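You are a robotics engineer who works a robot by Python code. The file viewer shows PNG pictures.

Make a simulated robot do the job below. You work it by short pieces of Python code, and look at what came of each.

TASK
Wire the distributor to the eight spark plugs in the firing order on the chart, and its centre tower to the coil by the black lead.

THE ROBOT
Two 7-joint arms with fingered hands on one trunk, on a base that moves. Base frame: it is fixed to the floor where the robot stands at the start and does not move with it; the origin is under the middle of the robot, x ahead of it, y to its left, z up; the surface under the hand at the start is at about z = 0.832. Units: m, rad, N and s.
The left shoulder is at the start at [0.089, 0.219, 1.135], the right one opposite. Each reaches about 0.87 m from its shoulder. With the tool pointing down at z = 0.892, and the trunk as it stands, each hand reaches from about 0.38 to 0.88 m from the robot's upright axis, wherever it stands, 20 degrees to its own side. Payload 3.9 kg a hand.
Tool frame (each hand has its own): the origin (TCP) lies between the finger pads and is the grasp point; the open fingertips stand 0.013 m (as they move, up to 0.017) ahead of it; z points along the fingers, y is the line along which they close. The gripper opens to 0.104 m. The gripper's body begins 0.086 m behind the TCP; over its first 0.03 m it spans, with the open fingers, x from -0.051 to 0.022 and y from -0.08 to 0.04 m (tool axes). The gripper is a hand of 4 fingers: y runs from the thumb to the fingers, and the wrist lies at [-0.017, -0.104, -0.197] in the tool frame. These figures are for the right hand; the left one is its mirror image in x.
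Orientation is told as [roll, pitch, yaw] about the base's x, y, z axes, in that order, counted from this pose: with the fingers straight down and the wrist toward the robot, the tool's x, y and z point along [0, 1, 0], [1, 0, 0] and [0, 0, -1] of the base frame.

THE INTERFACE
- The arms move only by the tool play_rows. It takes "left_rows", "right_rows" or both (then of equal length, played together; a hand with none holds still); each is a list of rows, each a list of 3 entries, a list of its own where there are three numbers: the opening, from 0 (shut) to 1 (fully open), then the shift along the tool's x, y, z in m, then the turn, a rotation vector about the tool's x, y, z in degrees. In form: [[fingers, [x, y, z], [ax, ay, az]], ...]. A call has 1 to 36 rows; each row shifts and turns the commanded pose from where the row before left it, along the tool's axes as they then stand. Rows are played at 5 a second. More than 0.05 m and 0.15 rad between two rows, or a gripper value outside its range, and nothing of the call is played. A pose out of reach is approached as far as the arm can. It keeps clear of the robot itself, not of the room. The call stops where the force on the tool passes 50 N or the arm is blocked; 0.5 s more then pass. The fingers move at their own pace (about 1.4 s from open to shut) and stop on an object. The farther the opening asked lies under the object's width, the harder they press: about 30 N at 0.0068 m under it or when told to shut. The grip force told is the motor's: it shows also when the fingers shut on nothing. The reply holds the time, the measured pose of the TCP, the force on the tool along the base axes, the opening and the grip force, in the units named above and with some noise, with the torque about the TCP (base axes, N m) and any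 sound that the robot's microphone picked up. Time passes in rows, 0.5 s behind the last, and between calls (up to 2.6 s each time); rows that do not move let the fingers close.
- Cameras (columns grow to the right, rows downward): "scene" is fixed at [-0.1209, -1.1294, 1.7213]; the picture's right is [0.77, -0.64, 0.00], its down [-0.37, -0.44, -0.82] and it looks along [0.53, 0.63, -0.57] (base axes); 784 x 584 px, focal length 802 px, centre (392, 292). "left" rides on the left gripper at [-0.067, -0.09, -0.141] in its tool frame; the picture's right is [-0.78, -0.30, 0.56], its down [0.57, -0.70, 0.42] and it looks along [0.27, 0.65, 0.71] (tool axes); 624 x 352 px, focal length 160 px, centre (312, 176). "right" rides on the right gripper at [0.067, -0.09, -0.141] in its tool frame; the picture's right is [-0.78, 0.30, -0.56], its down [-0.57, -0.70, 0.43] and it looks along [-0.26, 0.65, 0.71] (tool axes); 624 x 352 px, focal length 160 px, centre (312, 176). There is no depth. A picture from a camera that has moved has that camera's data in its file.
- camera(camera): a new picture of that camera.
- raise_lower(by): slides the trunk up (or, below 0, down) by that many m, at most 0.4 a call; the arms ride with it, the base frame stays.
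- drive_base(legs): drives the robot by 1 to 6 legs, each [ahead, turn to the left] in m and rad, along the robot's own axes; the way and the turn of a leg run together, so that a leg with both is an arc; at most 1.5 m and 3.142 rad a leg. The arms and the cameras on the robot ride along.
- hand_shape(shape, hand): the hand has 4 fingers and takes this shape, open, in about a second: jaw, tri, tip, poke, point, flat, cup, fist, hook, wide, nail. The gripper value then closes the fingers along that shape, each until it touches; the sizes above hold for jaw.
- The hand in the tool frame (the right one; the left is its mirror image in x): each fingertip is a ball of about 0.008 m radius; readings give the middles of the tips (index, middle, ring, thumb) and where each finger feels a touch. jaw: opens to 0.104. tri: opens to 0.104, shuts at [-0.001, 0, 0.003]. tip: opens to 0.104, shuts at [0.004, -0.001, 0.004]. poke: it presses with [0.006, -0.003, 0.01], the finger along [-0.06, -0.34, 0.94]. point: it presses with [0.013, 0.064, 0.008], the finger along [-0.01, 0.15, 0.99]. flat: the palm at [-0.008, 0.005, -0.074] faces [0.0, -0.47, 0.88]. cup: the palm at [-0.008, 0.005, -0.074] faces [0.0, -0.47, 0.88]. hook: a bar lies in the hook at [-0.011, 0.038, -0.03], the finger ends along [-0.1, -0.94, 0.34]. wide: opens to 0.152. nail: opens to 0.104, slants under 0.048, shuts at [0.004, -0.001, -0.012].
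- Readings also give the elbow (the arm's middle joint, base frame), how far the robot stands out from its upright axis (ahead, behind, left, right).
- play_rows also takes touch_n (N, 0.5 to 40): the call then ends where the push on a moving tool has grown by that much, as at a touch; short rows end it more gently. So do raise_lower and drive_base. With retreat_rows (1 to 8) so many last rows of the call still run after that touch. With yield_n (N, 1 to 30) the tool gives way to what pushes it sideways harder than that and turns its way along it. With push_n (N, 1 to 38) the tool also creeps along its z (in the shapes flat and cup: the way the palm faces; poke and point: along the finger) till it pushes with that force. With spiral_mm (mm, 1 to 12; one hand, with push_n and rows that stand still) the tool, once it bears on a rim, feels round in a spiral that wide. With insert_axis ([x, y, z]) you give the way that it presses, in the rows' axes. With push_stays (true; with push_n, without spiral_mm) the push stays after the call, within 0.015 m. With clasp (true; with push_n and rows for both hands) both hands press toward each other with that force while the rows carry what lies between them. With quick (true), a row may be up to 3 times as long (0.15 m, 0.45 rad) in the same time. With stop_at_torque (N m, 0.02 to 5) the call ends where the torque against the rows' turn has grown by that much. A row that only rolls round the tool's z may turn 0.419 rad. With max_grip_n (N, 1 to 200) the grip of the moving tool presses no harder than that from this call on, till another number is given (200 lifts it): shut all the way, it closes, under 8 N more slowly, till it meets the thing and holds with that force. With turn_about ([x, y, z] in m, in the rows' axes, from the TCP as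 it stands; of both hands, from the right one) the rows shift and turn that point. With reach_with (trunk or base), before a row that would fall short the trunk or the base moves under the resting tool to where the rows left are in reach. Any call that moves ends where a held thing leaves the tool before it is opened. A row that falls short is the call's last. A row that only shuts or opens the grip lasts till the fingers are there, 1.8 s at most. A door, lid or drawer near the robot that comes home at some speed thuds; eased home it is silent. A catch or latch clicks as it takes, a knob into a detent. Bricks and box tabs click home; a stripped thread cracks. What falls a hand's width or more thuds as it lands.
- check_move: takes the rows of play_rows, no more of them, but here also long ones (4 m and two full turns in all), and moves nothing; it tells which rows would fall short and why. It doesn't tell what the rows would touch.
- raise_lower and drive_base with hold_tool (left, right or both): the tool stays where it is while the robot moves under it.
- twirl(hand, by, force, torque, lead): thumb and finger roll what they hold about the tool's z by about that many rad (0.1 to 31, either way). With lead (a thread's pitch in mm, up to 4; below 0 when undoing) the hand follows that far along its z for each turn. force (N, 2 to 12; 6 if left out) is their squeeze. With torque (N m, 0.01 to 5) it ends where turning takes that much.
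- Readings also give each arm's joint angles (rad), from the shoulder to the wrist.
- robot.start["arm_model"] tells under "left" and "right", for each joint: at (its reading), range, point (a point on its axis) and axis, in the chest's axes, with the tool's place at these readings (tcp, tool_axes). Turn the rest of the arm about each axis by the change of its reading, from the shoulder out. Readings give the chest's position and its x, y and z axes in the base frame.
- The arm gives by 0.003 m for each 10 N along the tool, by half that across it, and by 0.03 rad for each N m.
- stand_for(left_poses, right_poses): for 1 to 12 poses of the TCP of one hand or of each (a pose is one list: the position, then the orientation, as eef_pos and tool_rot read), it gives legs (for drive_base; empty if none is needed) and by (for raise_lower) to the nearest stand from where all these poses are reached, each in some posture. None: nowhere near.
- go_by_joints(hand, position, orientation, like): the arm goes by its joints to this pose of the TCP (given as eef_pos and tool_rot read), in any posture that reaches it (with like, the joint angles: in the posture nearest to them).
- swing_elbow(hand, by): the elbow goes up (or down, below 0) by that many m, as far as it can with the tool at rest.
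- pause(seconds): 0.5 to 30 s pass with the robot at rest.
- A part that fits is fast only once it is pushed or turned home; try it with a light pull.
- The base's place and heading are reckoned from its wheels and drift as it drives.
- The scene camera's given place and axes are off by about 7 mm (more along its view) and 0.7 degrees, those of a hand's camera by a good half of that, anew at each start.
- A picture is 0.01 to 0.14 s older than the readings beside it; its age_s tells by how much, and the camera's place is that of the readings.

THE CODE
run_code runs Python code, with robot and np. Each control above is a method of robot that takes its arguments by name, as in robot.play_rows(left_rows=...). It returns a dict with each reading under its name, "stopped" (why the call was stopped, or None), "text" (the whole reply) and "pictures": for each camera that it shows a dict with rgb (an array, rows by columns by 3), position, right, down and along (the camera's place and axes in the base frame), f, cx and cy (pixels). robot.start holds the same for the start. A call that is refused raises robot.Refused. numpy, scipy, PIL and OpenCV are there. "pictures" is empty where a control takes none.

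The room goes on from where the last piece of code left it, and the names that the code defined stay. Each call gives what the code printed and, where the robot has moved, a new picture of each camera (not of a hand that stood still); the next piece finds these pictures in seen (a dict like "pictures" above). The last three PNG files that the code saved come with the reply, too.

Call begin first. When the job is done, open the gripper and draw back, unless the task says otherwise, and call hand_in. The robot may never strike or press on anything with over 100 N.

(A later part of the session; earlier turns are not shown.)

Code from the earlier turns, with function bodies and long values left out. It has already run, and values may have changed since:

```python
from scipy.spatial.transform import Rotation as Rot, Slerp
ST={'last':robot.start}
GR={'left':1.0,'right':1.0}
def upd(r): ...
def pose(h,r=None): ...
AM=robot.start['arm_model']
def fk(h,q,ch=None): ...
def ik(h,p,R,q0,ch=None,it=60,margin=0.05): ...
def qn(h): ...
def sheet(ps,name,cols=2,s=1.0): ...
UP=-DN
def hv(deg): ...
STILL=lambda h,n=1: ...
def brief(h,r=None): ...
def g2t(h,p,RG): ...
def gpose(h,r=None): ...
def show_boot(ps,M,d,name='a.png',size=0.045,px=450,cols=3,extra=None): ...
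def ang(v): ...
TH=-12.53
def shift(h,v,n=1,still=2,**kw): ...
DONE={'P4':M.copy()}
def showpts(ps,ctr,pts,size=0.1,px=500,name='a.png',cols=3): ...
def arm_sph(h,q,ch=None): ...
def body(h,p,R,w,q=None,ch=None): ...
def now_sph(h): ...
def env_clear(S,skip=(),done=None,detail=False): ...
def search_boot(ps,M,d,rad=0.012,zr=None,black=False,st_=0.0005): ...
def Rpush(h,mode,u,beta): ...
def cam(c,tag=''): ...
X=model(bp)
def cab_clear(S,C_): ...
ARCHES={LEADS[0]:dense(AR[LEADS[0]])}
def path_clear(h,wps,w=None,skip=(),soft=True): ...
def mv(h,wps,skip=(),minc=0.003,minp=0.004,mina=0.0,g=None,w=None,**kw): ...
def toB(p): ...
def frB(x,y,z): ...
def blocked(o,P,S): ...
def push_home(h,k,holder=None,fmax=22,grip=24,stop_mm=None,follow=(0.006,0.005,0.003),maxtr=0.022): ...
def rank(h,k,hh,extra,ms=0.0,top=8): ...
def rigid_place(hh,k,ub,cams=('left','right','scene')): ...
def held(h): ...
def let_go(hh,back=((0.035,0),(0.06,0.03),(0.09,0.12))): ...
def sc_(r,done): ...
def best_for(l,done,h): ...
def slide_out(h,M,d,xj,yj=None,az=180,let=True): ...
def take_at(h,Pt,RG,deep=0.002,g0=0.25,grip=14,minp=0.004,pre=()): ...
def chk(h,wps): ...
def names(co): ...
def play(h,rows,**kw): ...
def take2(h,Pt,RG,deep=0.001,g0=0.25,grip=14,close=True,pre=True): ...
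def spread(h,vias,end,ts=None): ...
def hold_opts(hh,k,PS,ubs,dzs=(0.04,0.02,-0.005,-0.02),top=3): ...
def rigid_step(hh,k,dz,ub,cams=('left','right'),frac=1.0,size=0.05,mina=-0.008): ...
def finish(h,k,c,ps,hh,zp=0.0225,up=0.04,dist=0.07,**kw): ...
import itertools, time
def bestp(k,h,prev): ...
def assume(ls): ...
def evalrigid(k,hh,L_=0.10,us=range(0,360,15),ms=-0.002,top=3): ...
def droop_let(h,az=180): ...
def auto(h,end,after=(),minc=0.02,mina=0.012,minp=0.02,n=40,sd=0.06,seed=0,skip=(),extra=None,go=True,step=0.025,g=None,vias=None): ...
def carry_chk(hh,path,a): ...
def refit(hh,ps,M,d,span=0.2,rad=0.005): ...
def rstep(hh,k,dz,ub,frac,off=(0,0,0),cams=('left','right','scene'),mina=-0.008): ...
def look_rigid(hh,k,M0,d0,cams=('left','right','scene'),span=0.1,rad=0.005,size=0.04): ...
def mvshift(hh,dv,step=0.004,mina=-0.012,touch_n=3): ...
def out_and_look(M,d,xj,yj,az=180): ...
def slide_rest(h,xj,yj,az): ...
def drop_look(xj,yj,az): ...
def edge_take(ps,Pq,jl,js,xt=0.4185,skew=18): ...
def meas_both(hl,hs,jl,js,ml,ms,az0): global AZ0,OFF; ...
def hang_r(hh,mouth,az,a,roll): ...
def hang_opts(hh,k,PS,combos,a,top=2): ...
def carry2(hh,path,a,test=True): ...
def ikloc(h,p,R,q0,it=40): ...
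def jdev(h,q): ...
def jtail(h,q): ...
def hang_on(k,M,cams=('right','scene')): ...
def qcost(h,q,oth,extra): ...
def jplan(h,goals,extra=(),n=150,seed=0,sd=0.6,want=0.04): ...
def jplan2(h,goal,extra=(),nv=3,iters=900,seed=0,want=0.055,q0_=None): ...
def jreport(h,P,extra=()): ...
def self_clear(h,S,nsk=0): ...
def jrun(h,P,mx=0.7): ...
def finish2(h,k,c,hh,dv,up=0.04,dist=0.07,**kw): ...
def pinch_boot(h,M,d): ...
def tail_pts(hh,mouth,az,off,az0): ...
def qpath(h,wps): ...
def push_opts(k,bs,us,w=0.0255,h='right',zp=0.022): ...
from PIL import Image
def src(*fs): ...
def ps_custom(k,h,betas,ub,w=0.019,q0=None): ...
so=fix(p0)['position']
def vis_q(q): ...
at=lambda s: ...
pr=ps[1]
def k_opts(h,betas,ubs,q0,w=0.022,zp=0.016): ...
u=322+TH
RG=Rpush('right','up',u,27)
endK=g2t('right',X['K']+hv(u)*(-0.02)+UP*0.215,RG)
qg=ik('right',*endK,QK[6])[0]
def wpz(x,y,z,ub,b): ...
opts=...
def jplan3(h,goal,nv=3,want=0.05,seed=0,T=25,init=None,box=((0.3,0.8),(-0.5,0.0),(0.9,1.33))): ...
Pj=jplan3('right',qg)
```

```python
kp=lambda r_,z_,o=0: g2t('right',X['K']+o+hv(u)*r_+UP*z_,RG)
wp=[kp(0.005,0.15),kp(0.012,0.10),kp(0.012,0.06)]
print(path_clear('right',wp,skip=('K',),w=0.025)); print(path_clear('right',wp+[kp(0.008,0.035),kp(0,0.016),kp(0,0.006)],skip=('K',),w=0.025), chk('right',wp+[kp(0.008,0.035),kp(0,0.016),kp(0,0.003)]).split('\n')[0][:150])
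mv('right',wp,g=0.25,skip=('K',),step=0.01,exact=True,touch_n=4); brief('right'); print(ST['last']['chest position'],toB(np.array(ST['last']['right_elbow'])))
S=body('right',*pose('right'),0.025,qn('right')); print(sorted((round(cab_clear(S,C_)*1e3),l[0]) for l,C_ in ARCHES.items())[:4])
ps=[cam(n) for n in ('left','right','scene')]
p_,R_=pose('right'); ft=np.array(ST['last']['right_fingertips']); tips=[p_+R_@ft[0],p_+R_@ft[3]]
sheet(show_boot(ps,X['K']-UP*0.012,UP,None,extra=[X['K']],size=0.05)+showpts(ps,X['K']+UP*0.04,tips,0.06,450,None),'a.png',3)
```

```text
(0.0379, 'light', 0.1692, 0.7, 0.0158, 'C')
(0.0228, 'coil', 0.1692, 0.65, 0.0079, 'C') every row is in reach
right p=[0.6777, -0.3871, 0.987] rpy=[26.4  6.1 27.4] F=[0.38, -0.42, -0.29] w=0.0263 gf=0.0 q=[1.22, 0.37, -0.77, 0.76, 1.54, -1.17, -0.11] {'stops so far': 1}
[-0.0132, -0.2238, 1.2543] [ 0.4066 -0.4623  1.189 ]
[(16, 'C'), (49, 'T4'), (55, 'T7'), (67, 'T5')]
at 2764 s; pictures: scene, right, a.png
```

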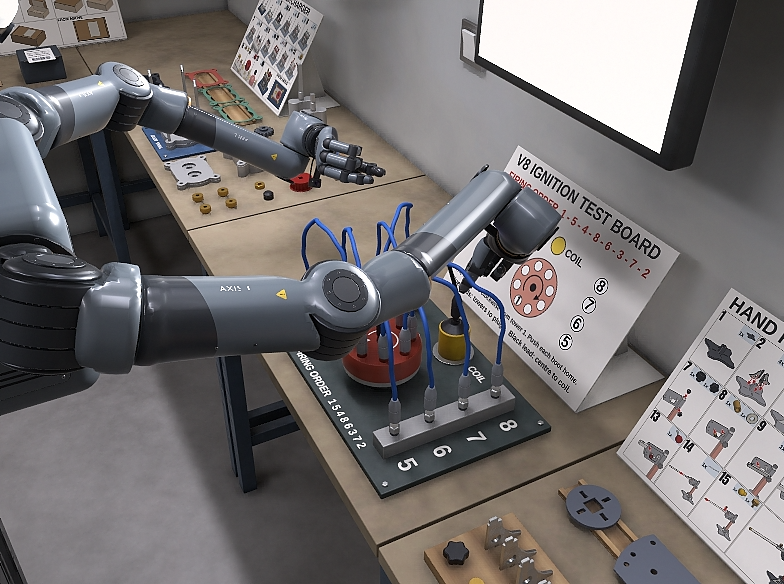

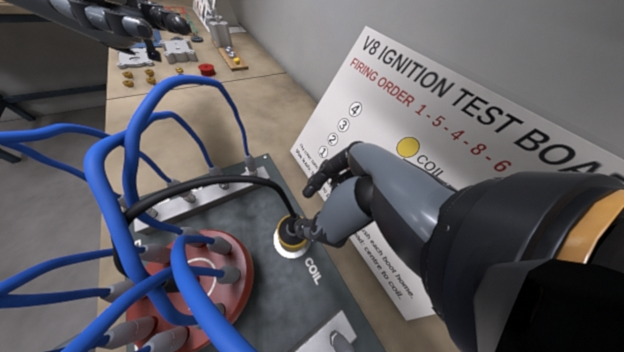

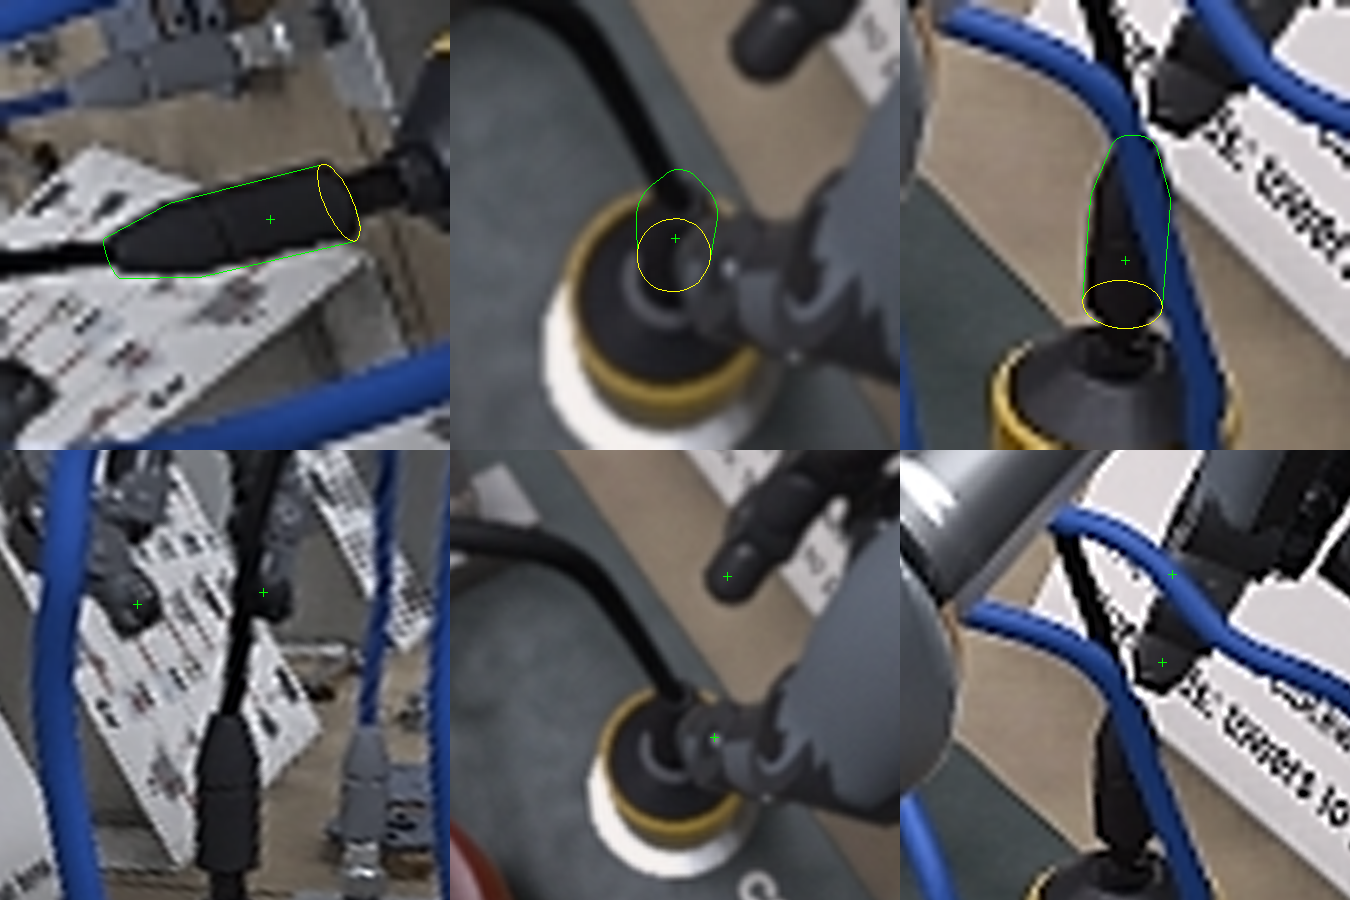

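```python
oK=np.array([-0.001,0.0005,0])
mv('right',[kp(0.006,0.035,oK),kp(0,0.015,oK)],skip=('K',),step=0.004,exact=True,touch_n=3,mina=-0.002); brief('right'); print(((gpose('right')[0]-X['K'])*1e3).round(1))
S=body('right',*pose('right'),0.025,qn('right')); print(sorted((round(cab_clear(S,C_)*1e3),l[0]) for l,C_ in ARCHES.items())[:4])
ps=[cam(n) for n in ('left','right','scene')]
p_,R_=pose('right'); ft=np.array(ST['last']['right_fingertips']); tips=[p_+R_@ft[0],p_+R_@ft[3]]
ims=showpts(ps,X['K']+UP*0.015,tips+[gpose('right')[0]],0.035,500,None)
ims=[Image.fromarray((255*(np.asarray(i)/255.)**0.6).astype('uint8')) if not isinstance(i,np.ndarray) else (255*(i/255.)**0.6).astype('uint8') for i in ims]; sheet(ims,'a.png',3)
```

```text
right p=[0.6712, -0.3761, 0.9418] rpy=[25.9  6.4 27.1] F=[0.0, 0.17, 0.05] w=0.0263 gf=0.1 q=[1.17, 0.36, -0.85, 0.78, 1.56, -1.09, -0.11] {'stops so far': 1}
[ 0.5  1.6 14.3]
[(9, 'C'), (17, 'T7'), (23, 'T4'), (30, 'T5')]
at 2769 s; pictures: scene, right, a.png
```

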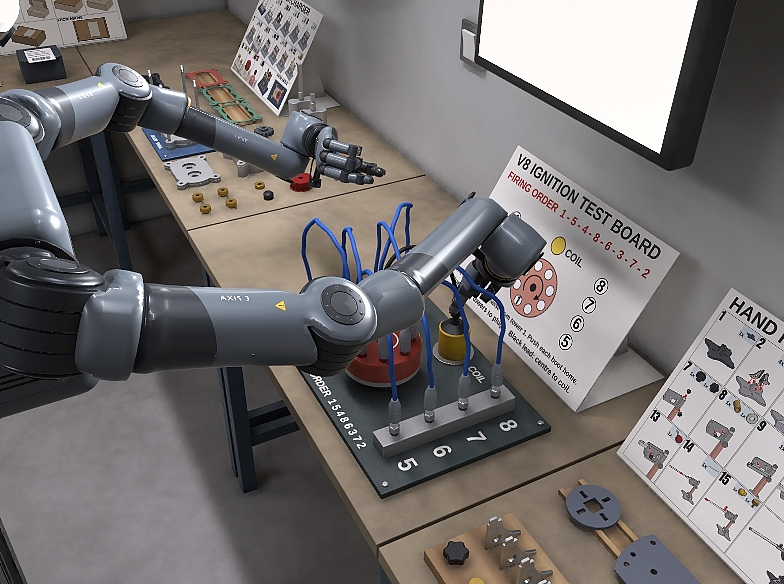

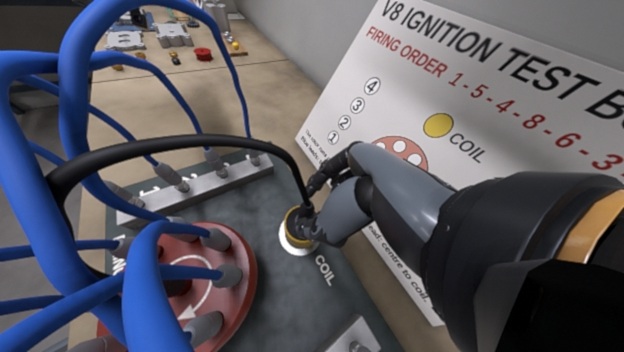

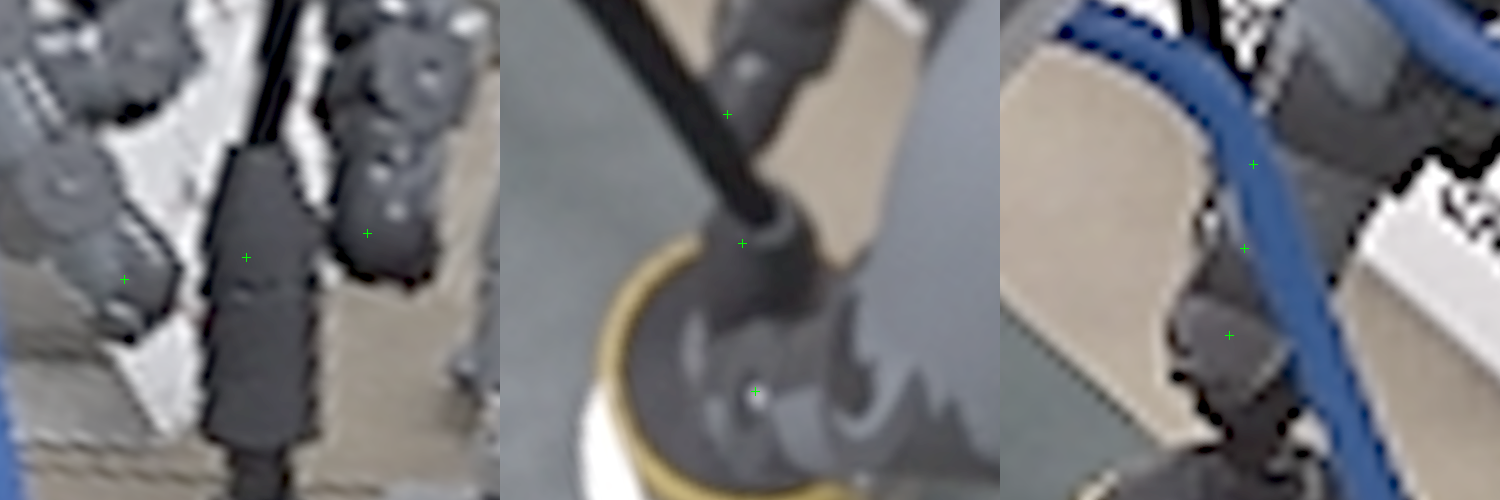

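```python
shift('right',[-0.0006,-0.0020,0],1,3); print(((gpose('right')[0]-X['K'])*1e3).round(1))
def kshow(size=0.035):
    ps=[cam(n) for n in ('left','right','scene')]
    p_,R_=pose('right'); ft=np.array(ST['last']['right_fingertips']); tips=[p_+R_@ft[0],p_+R_@ft[3]]
    ims=showpts(ps,X['K']+UP*0.012,tips+[gpose('right')[0]],size,500,None)
    ims=[Image.fromarray((255*(np.asarray(i)/255.)**0.6).astype('uint8')) if not isinstance(i,np.ndarray) else (255*(i/255.)**0.6).astype('uint8') for i in ims]; sheet(ims,'a.png',3)
kshow()
```

```text
[-1.8 -0.5 13.7]
at 2770 s; pictures: scene, a.png
```

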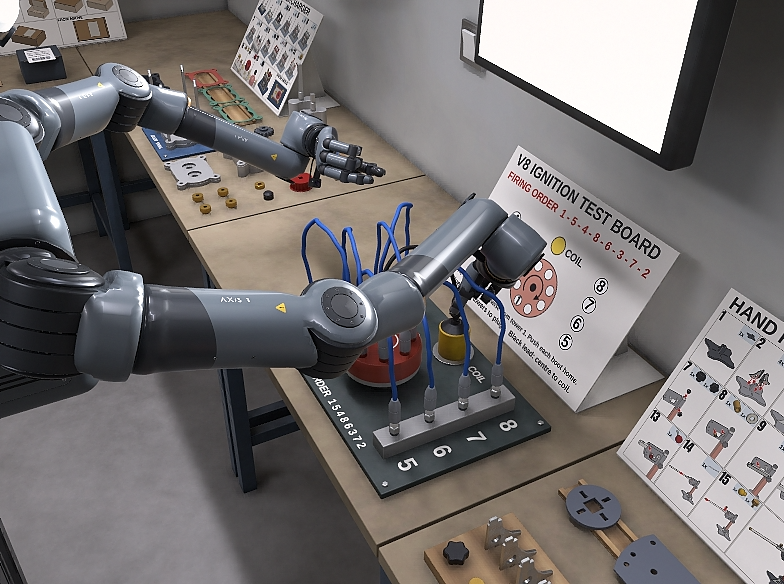

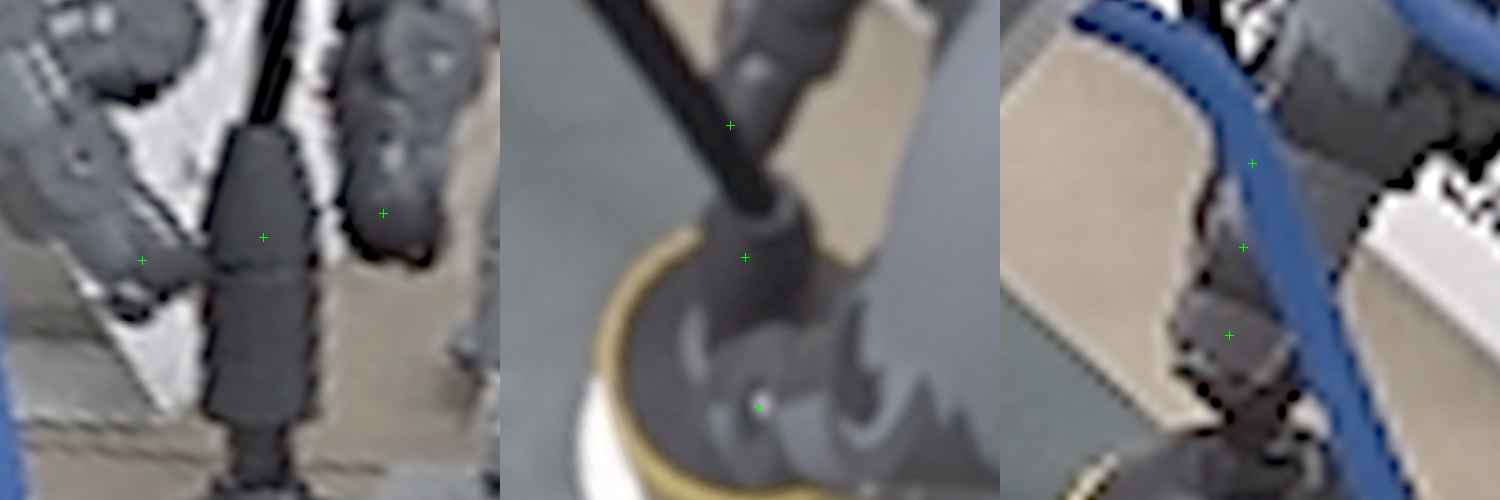

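```python
shift('right',[0.0012,-0.0005,0],1,3); print(((gpose('right')[0]-X['K'])*1e3).round(1))
sn=push_home('right','K',None,maxtr=0.015); print(((gpose('right')[0]-X['K'])*1e3).round(1))
kshow()
```

```text
[-0.8 -0.9 15.2]
closed 0.0116 [[0.0054, 0.0077, 0.0039], None, None, [-0.0014, -0.0075, 0.0016]] [-0.37, 0.12, 0.06]
0.8mm/6N(-1,-0)w11.7, 1.7mm/8N(1,0)w11.7, 2.2mm/9N(0,1)w11.7, 3.7mm/10N(0,-0)w11.7, 4.2mm/11N(0,-0)w11.7, 3.9mm/14N(-1,-1)w11.8, 4.4mm/16N(-1,-0)w11.8, 8.2mm/12N(-0,0)w11.8 snap, 8.5mm/14N(-0,-0)w11.8, 8.6mm/16N(-0,-1)w11.8, 9.6mm/18N(-2,1)w11.7
F [-2.32  0.57 17.77] drift [ 2.   0.9 -9.6] touch [[0.0071, 0.0068, 0.004], None, None, [0.0007, -0.0096, 0.0021]]
snap True unloaded [-1.6   2.57  1.45]
[-0.6 -0.5  7.9]
at 2787 s; pictures: scene, right, a.png
```

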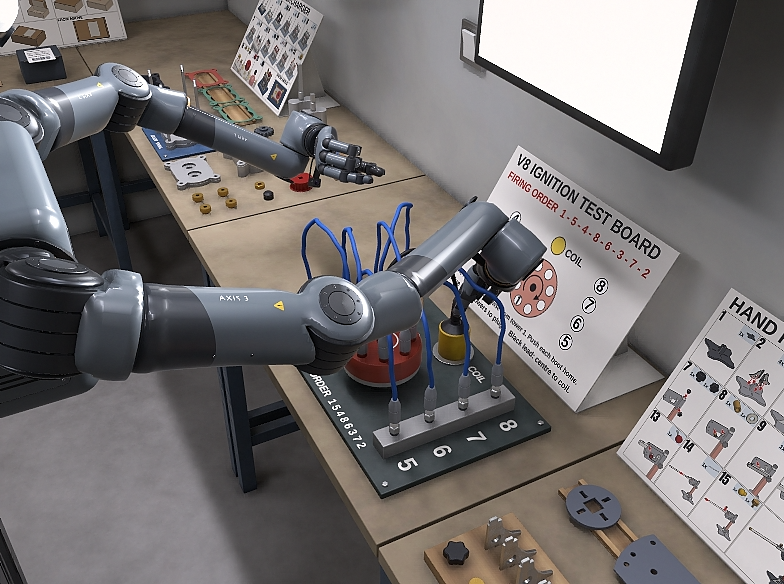

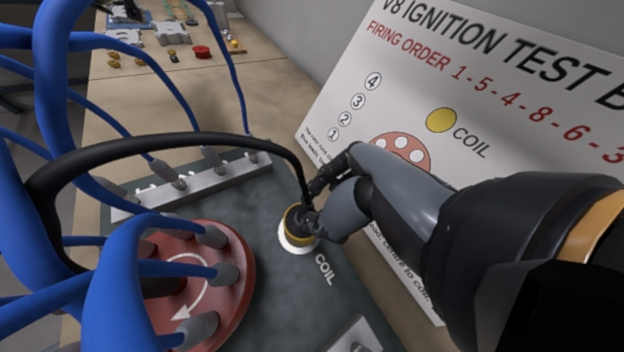

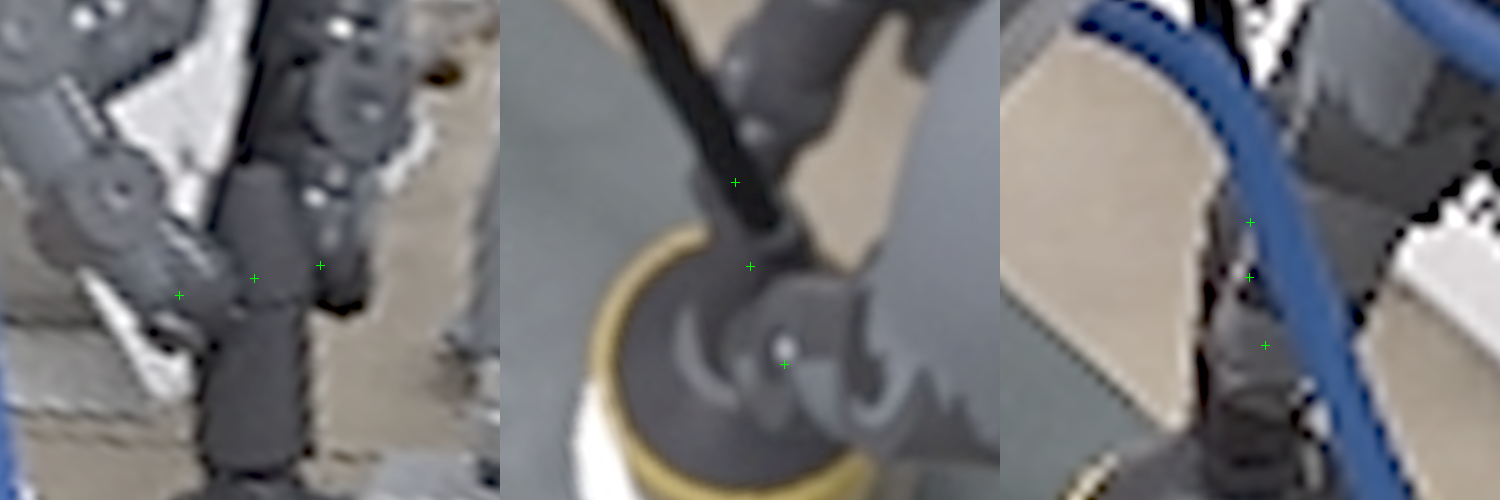

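```python
GR['right']=0.25; play('right',STILL('right',2))
mv('right',[kp(0.002,0.018),kp(0.008,0.035),kp(0.013,0.06)],skip=('K',),step=0.005,touch_n=4,mina=-0.003)
mv('right',[kp(0.012,0.10),kp(0.003,0.15),kp(-0.03,0.2)],skip=('K',),step=0.012,touch_n=4); brief('right')
DONE['K']=X['K']-UP*0.019
ps=[cam(n) for n in ('left','scene')]
Mx,s1,_=search_boot(ps,X['K']-UP*0.017,UP,0.005,None,True,0.0005); print(((Mx-X['K'])*1e3).round(1),s1)
show_boot(ps,Mx,UP,extra=[X['K']],size=0.05)
```

```text
right p=[0.6529, -0.3546, 1.1278] rpy=[26.4  6.4 27. ] F=[0.21, 0.47, -0.18] w=0.026 gf=0.1 q=[1.32, 0.55, -0.78, 1.13, 1.58, -1.3, 0.23] {'stops so far': 1}
[ -1.5  -1.5 -18. ] [1.15, 0.73]
at 2799 s; pictures: scene, right, a.png
```

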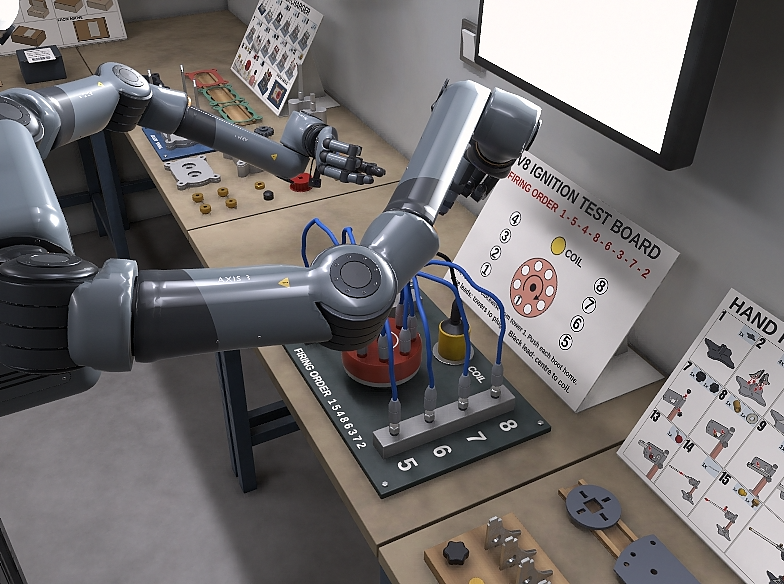

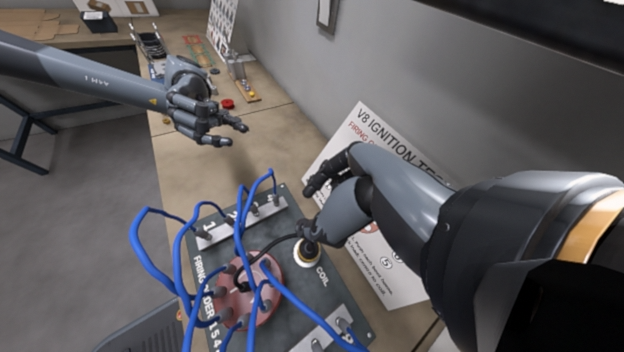

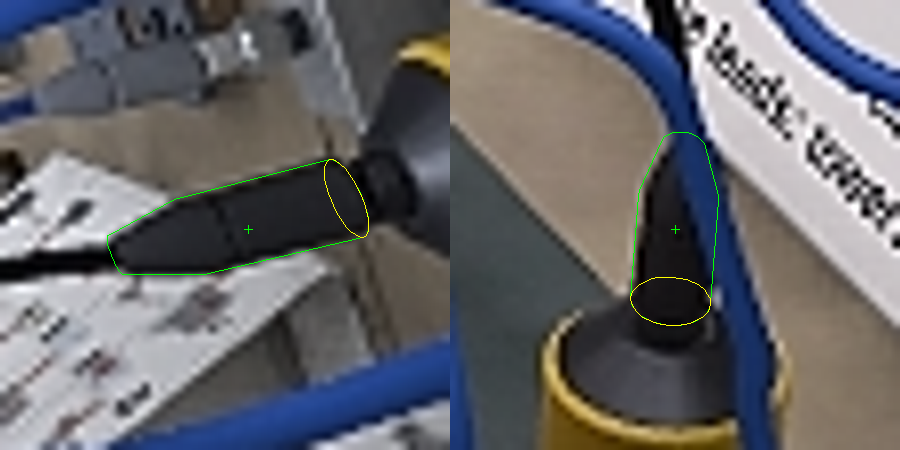

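```python
p_,R_=pose('right'); dvb=lambda x,y,z: frB(x,y,z)-frB(0,0,0)
wp=[(p_+dvb(-0.05,-0.03,0.02),R_),(p_+dvb(-0.10,-0.09,0.03),R_)]
print(path_clear('right',wp),chk('right',wp).split('\n')[0][:120])
mv('right',wp,step=0.015,touch_n=4,mina=0.02,minc=0.02); brief('right')
pr=cam('right'); ims=showpts([pr],frB(0.62,-0.222,0.95),[],0.22,1100,None); sheet(ims,'a.png',1)
```

```text
(0.0603, 'light', 0.1577, 0.69, 0.047, 'T5') every row is in reach
right p=[0.5352, -0.4216, 1.157] rpy=[26.4  6.4 27. ] F=[-0.2, 0.19, -0.07] w=0.026 gf=0.1 q=[1.04, 0.96, -0.61, 1.76, 1.68, -1.36, 0.41] {'stops so far': 1}
Traceback (most recent call last):
  File "code440", line 5, in <module>
    pr=cam('right'); ims=showpts([pr],frB(0.62,-0.222,0.95),[],0.22,1100,None); sheet(ims,'a.png',1)
                         ~~~~~~~^^^^^^^^^^^^^^^^^^^^^^^^^^^^^^^^^^^^^^^^^^^^^^
  File "code48", line 20, in showpts
    vs=[view(p,ctr,size,px) for p in ps]; ims=[overlay(v,proj(v,np.array(pts)),None,1) for v in vs]
                                                         ~~~~^^^^^^^^^^^^^^^^^
  File "code12", line 15, in proj
    X=np.array(X,float)-p['position']; w=X@p['along']; x=(X@p['right'])/w; y=(X@p['down'])/w
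      ~~~~~~~~~~~~~~~~~^~~~~~~~~~~~~~
ValueError: operands could not be broadcast together with shapes (0,) (3,)
at 2806 s; pictures: scene, right
```

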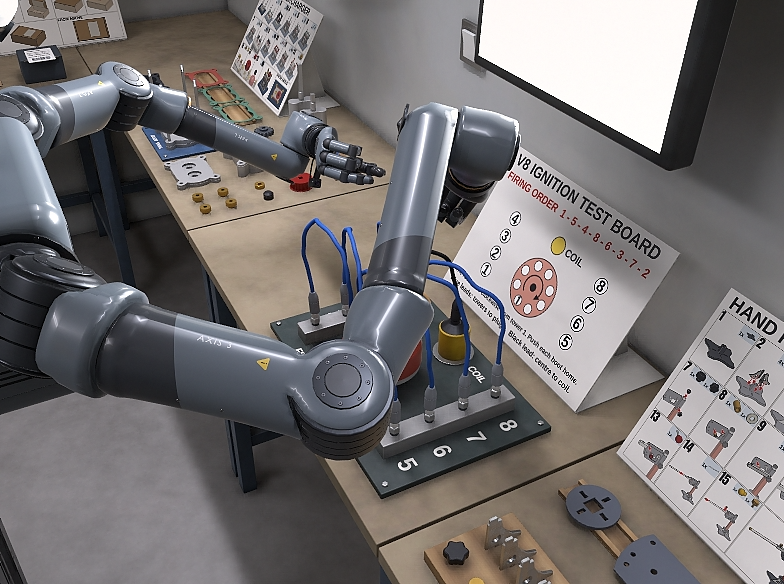

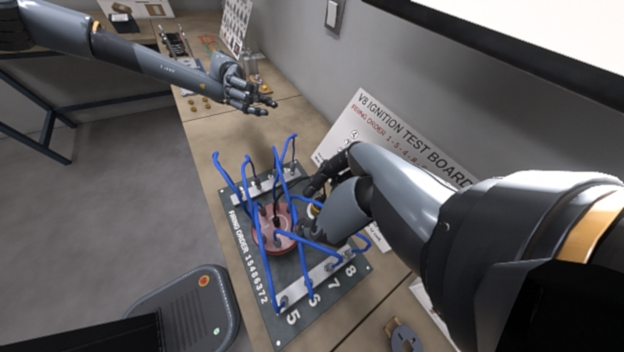

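```python
pr=cam('right'); prTop=pr
a=Image.fromarray(pr['rgb'][115:345,190:400]).resize((1050,1150),Image.LANCZOS); a.save('a.png')
pS=cam('scene'); b=Image.fromarray(pS['rgb'][140:420,440:690]).resize((1000,1120),Image.LANCZOS); b.save('b.png')
pl=cam('left'); ims=showpts([pl],frB(0.88,-0.2,0.98),[X['K']],0.22,900,None); sheet(ims,'c.png',1)
```

```text
at 2806 s; pictures: a.png, b.png, c.png
```

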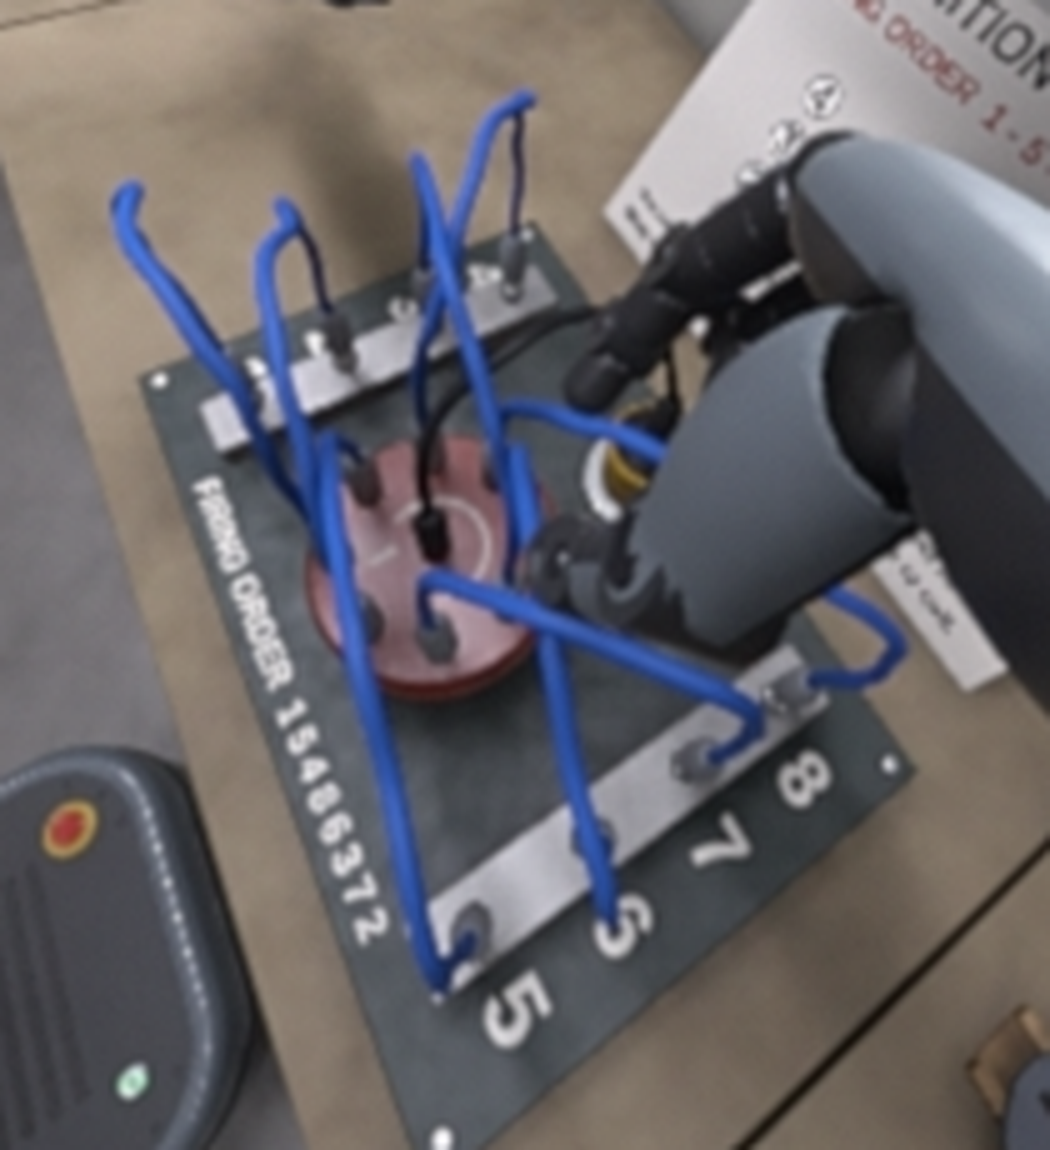

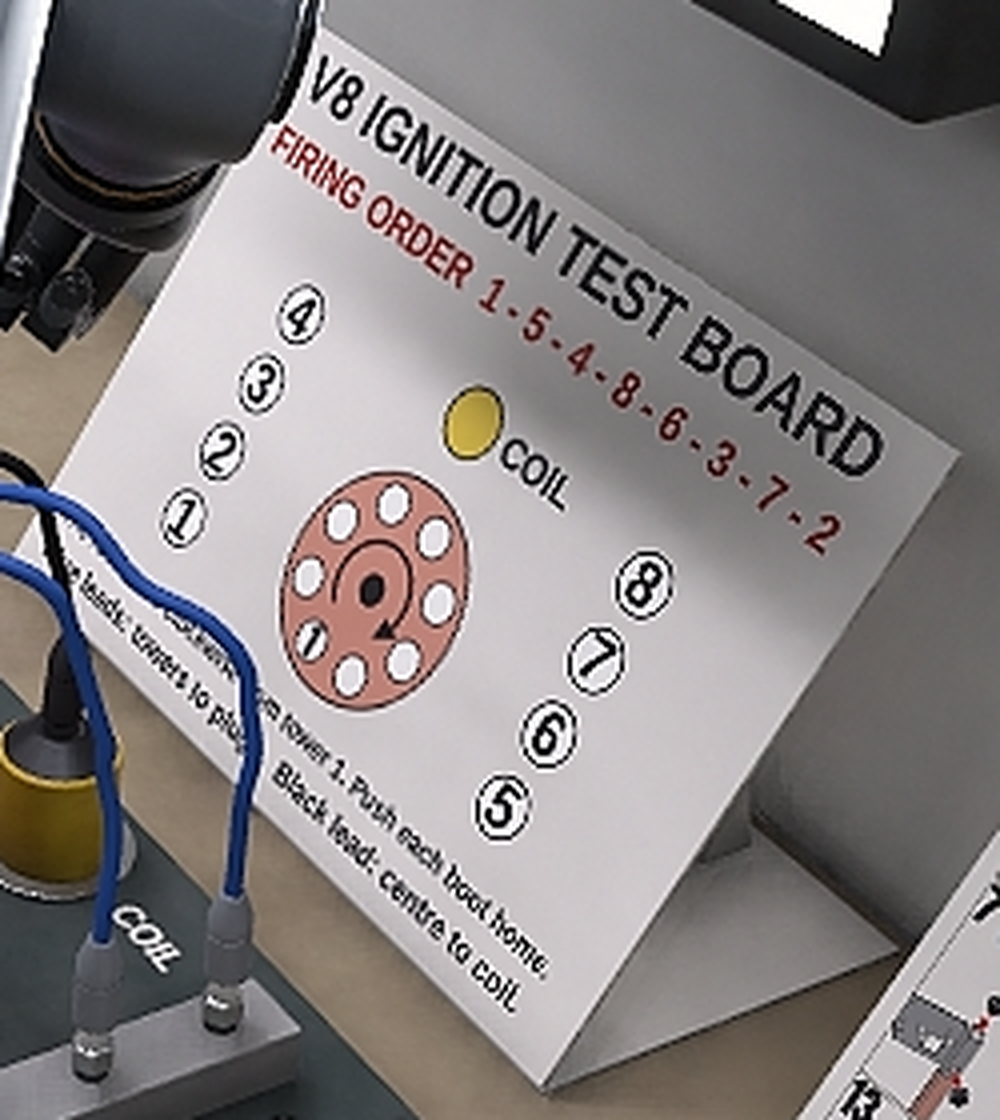

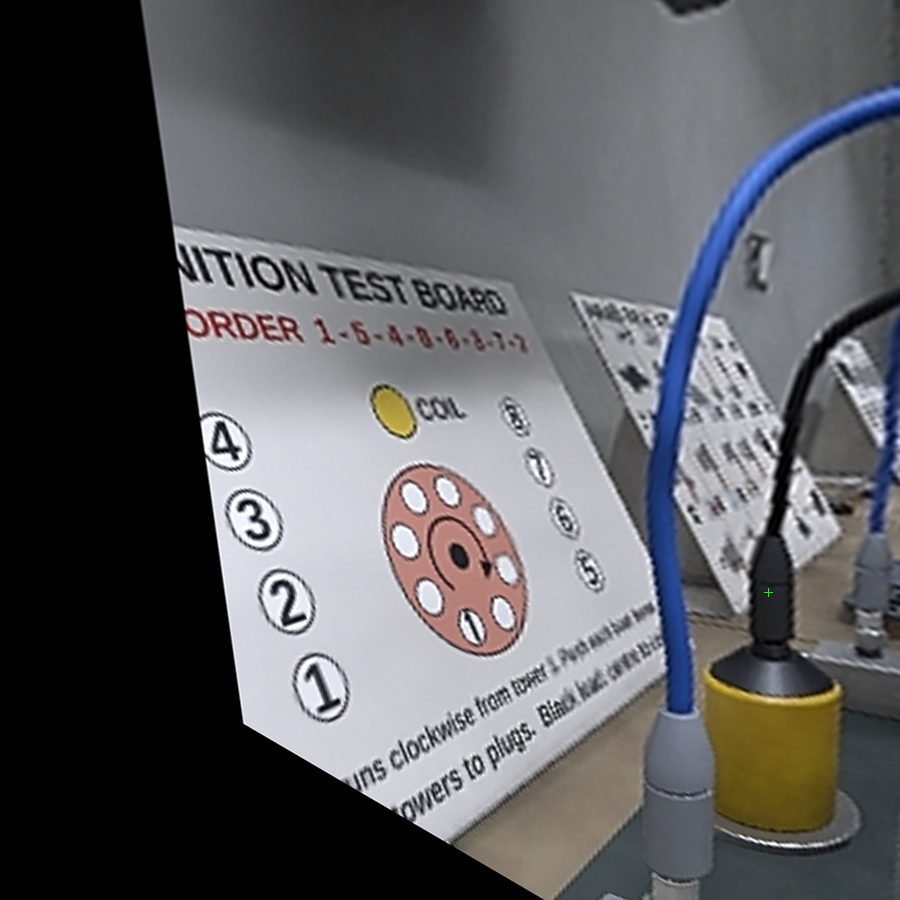

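```python
Pv=np.array([X[k_]+UP*dz for k_ in X if k_ in DONE for dz in (-0.015,0.02)]); p_,R_=pose('right'); q0=qn('right'); res=[]
for x in (0.30,0.36,0.42):
  for y in (-0.25,-0.45,-0.62,-0.75):
    for z in (0.95,1.05,1.15):
      for yaw in (0,-30,30):
        Rr=Rot.from_euler('z',yaw,degrees=True).as_matrix()@R_; pp=frB(x,y,z); q,e,mg,_=ik('right',pp,Rr,q0,it=30)
        if e>0.002 or mg<0.2: continue
        Sh=body('right',pp,Rr,0.104); S=np.vstack([Sh,arm_sph('right',q)])
        res.append((round(float(blocked(so,Pv,S)),2),-round(min(env_clear(S)[0],min(cab_clear(S,C_) for C_ in ARCHES.values()),self_clear('right',Sh)),3),x,y,z,yaw,round(float(mg),2),q.round(2)))
res.sort(key=lambda r:(r[0],r[1]))
for r in res[:8]: print(r)
```

```text
(0.0, np.float64(-0.243), 0.3, -0.75, 1.15, -30, 0.23, array([-0.71,  1.01,  1.25,  1.95,  1.98, -1.78, -0.06]))
(0.0, np.float64(-0.164), 0.3, -0.62, 1.05, 0, 0.25, array([-0.73,  0.95,  0.91,  2.27,  1.99, -1.67, -0.34]))
(0.0, np.float64(-0.164), 0.3, -0.75, 1.05, 0, 0.23, array([-0.7 ,  1.14,  0.9 ,  1.78,  2.04, -1.78, -0.65]))
(0.0, np.float64(-0.154), 0.3, -0.75, 1.05, -30, 0.35, array([-0.7 ,  0.86,  1.04,  1.98,  1.82, -1.65, -0.22]))
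(0.0, np.float64(-0.146), 0.36, -0.75, 1.05, 30, 0.21, array([-0.39,  1.62,  0.34,  1.51,  2.27, -1.8 , -1.12]))
(0.0, np.float64(-0.134), 0.36, -0.75, 1.05, 0, 0.31, array([-0.54,  1.3 ,  0.71,  1.65,  2.07, -1.7 , -0.64]))
(0.0, np.float64(-0.129), 0.36, -0.75, 1.05, -30, 0.44, array([-0.6 ,  1.  ,  0.91,  1.89,  1.81, -1.56, -0.17]))
(0.0, np.float64(-0.125), 0.42, -0.75, 1.05, 0, 0.38, array([-0.28,  1.46,  0.4 ,  1.47,  2.14, -1.62, -0.66]))
at 2806 s; pictures: none, as the robot has not moved
```

```python
p_,R_=pose('right'); Rz=lambda a:Rot.from_euler('z',a,degrees=True).as_matrix()
wp=[(frB(0.52,-0.43,1.17),Rz(-5)@R_),(frB(0.44,-0.58,1.13),Rz(-12)@R_),(frB(0.35,-0.73,1.07),Rz(-20)@R_)]
print(path_clear('right',wp),chk('right',wp).split('\n')[0][:160],qpath('right',wp))
mv('right',wp,step=0.018,touch_n=4,mina=0.02,minc=0.03); brief('right'); print(ST['last']['chest position'])
```

```text
(0.143, 'light', 0.2531, 0.36, 0.0498, 'T5') every row is in reach ([(1.83, 0.65), (1.96, 0.55), (2.05, 0.46), (2.1, 0.41), (2.1, 0.41), (2.11, 0.4), (2.09, 0.42), (2.04, 0.47), (1.96, 0.41)], array([-0.64,  1.07,  0.93,  1.9 ,  1.93, -1.62, -0.25]))
right p=[0.1842, -0.787, 1.0688] rpy=[26.6  6.7  7.1] F=[-0.07, -0.5, 0.13] w=0.026 gf=0.0 q=[-0.6, 1.05, 0.94, 1.9, 1.91, -1.66, -0.24] {'stops so far': 1}
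[-0.0127, -0.2244, 1.2509]
at 2827 s; pictures: scene, right
```

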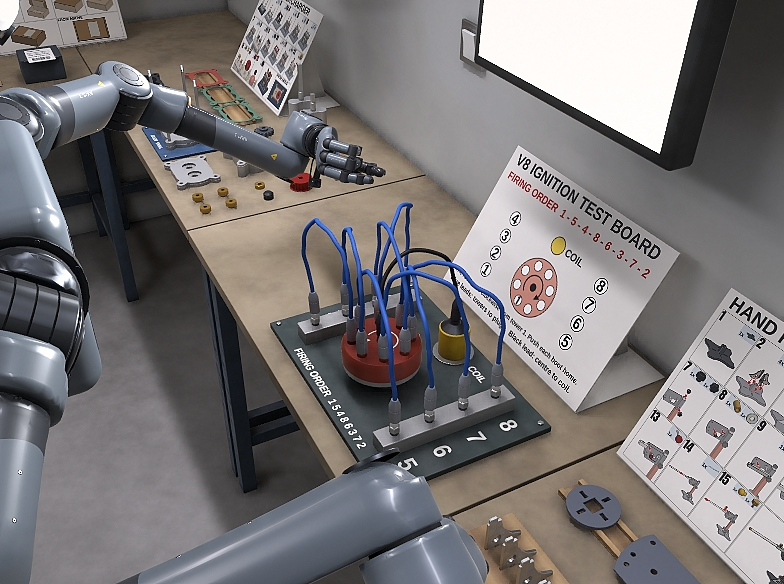

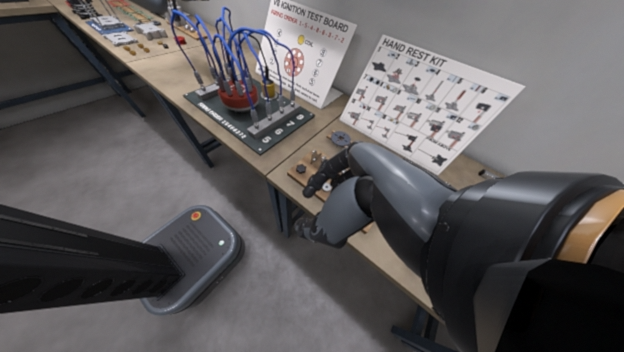

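```python
from PIL import ImageDraw
pS=cam('scene'); pl=cam('left'); keys=['T%d'%i for i in range(1,9)]+['C']+['P%d'%i for i in range(1,9)]+['K']
def boot_sheet(p,name,keys=keys,px=260):
    ims=[]
    for k_ in keys:
        im=show_boot([p],X[k_]-UP*0.019,UP,None,px=px,size=0.04)[0]; im=Image.fromarray(np.asarray(im).copy()); ImageDraw.Draw(im).text((4,4),k_,fill=(255,255,0)); ims.append(im)
    W=Image.new('RGB',(px*6,px*((len(ims)+5)//6)))
    for i,im in enumerate(ims): W.paste(im,((i%6)*px,(i//6)*px))
    W.save(name)
boot_sheet(pS,'a.png'); boot_sheet(pl,'b.png')
```

```text
at 2827 s; pictures: a.png, b.png
```

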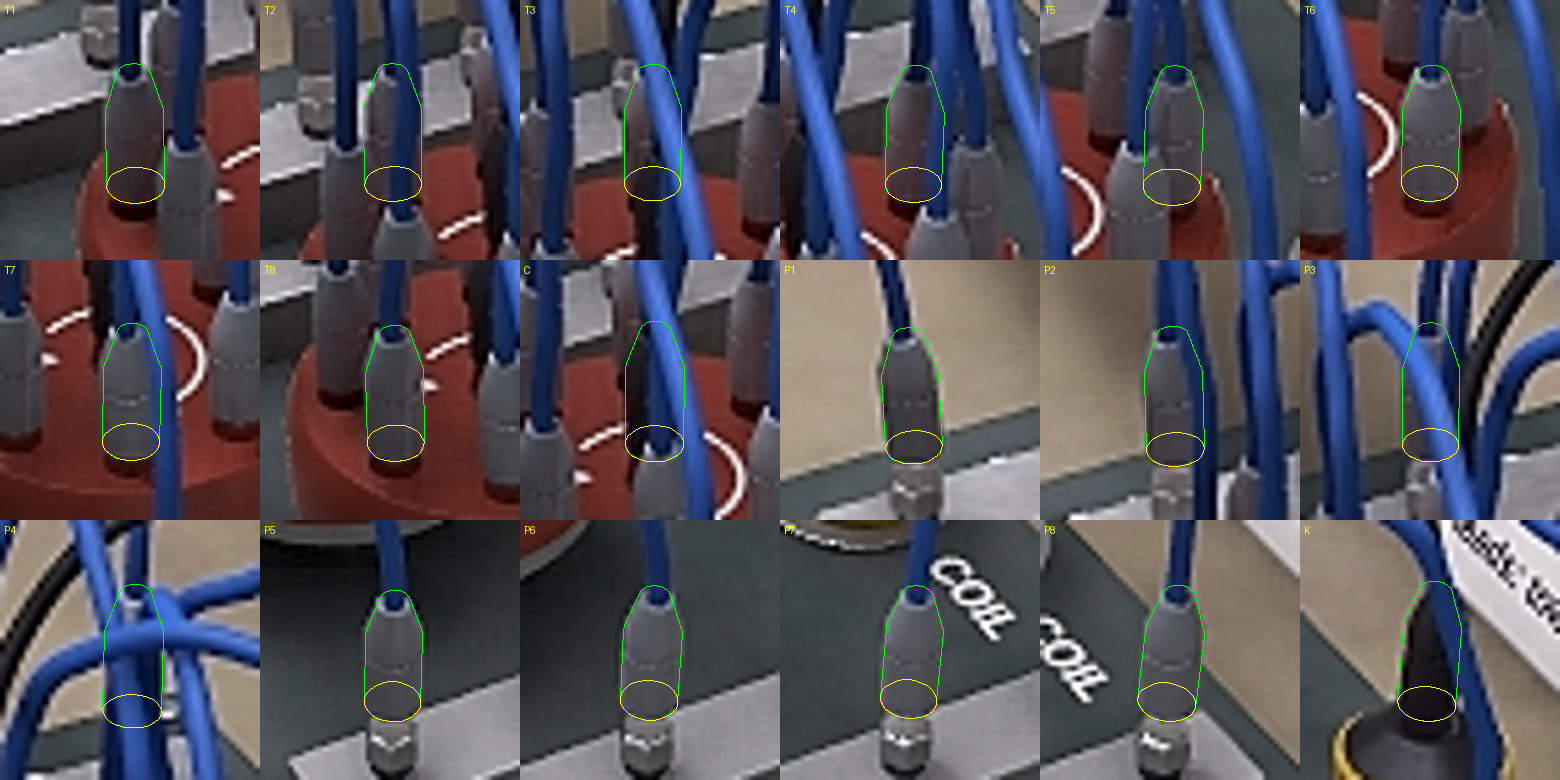

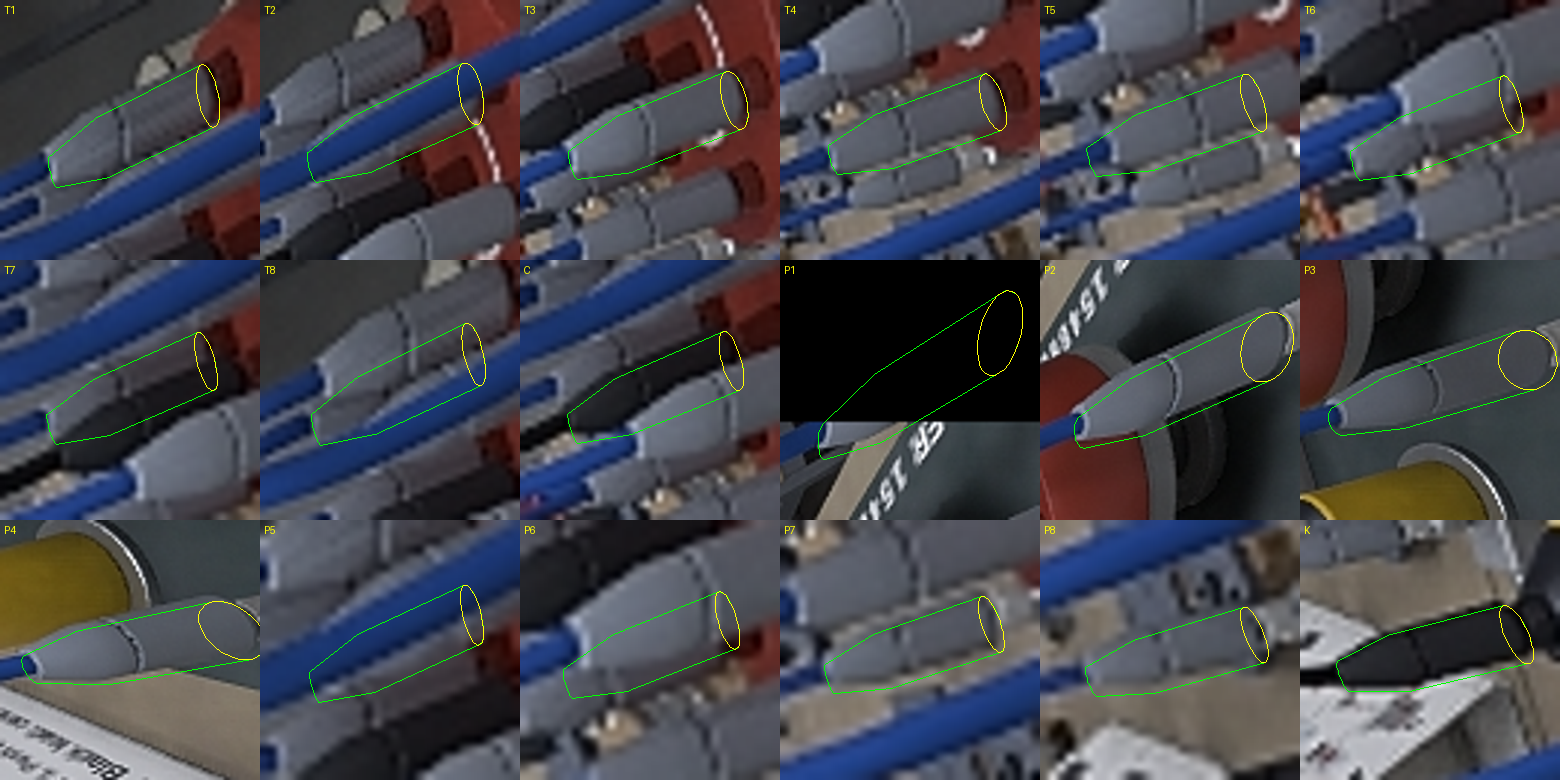

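```python
p_,R_=pose('left'); print(toB(p_))
wp=[(frB(0.64,0.06,1.11),R_),(frB(0.52,0.16,1.11),Rz(25)@R_),(frB(0.42,0.22,1.10),Rz(45)@R_)]
print(path_clear('left',wp),chk('left',wp).split('\n')[0][:160],qpath('left',wp))
mv('left',wp,step=0.018,touch_n=4,mina=0.02,minc=0.03)
for h in ('left','right'):
    GR[h]=1.0; r=play(h,STILL(h,3)); print(h,r[h+'_grip_width'],r['stopped'],r.get(h+'_touch'),toB(pose(h)[0]).round(3))
r=upd(robot.pause(seconds=5)); print(r.get('heard'))
pS=cam('scene'); im=Image.new('RGB',(1568,584)); im.paste(Image.fromarray(robot.start['pictures']['scene']['rgb']),(0,0)); im.paste(Image.fromarray(pS['rgb']),(784,0)); im.save('a.png')
boot_sheet(pS,'b.png')
```

```text
[ 0.6811 -0.0137  1.0954]
(0.164, 'P3', 0.3129, 0.36, 0.0806, 'T6') every row is in reach ([(1.09, 0.48), (1.12, 0.44), (1.13, 0.4), (1.3, 0.45), (1.55, 0.55), (1.74, 0.59), (1.88, 0.6), (1.99, 0.49), (2.08, 0.4)], array([ 0.65,  2.21, -1.84,  2.11,  0.84,  1.47, -0.95]))
left 0.0916 None None [0.419 0.221 1.102]
right 0.0944 None None [ 0.351 -0.731  1.069]
None
at 2860 s; pictures: scene, right, left, a.png, b.png
```

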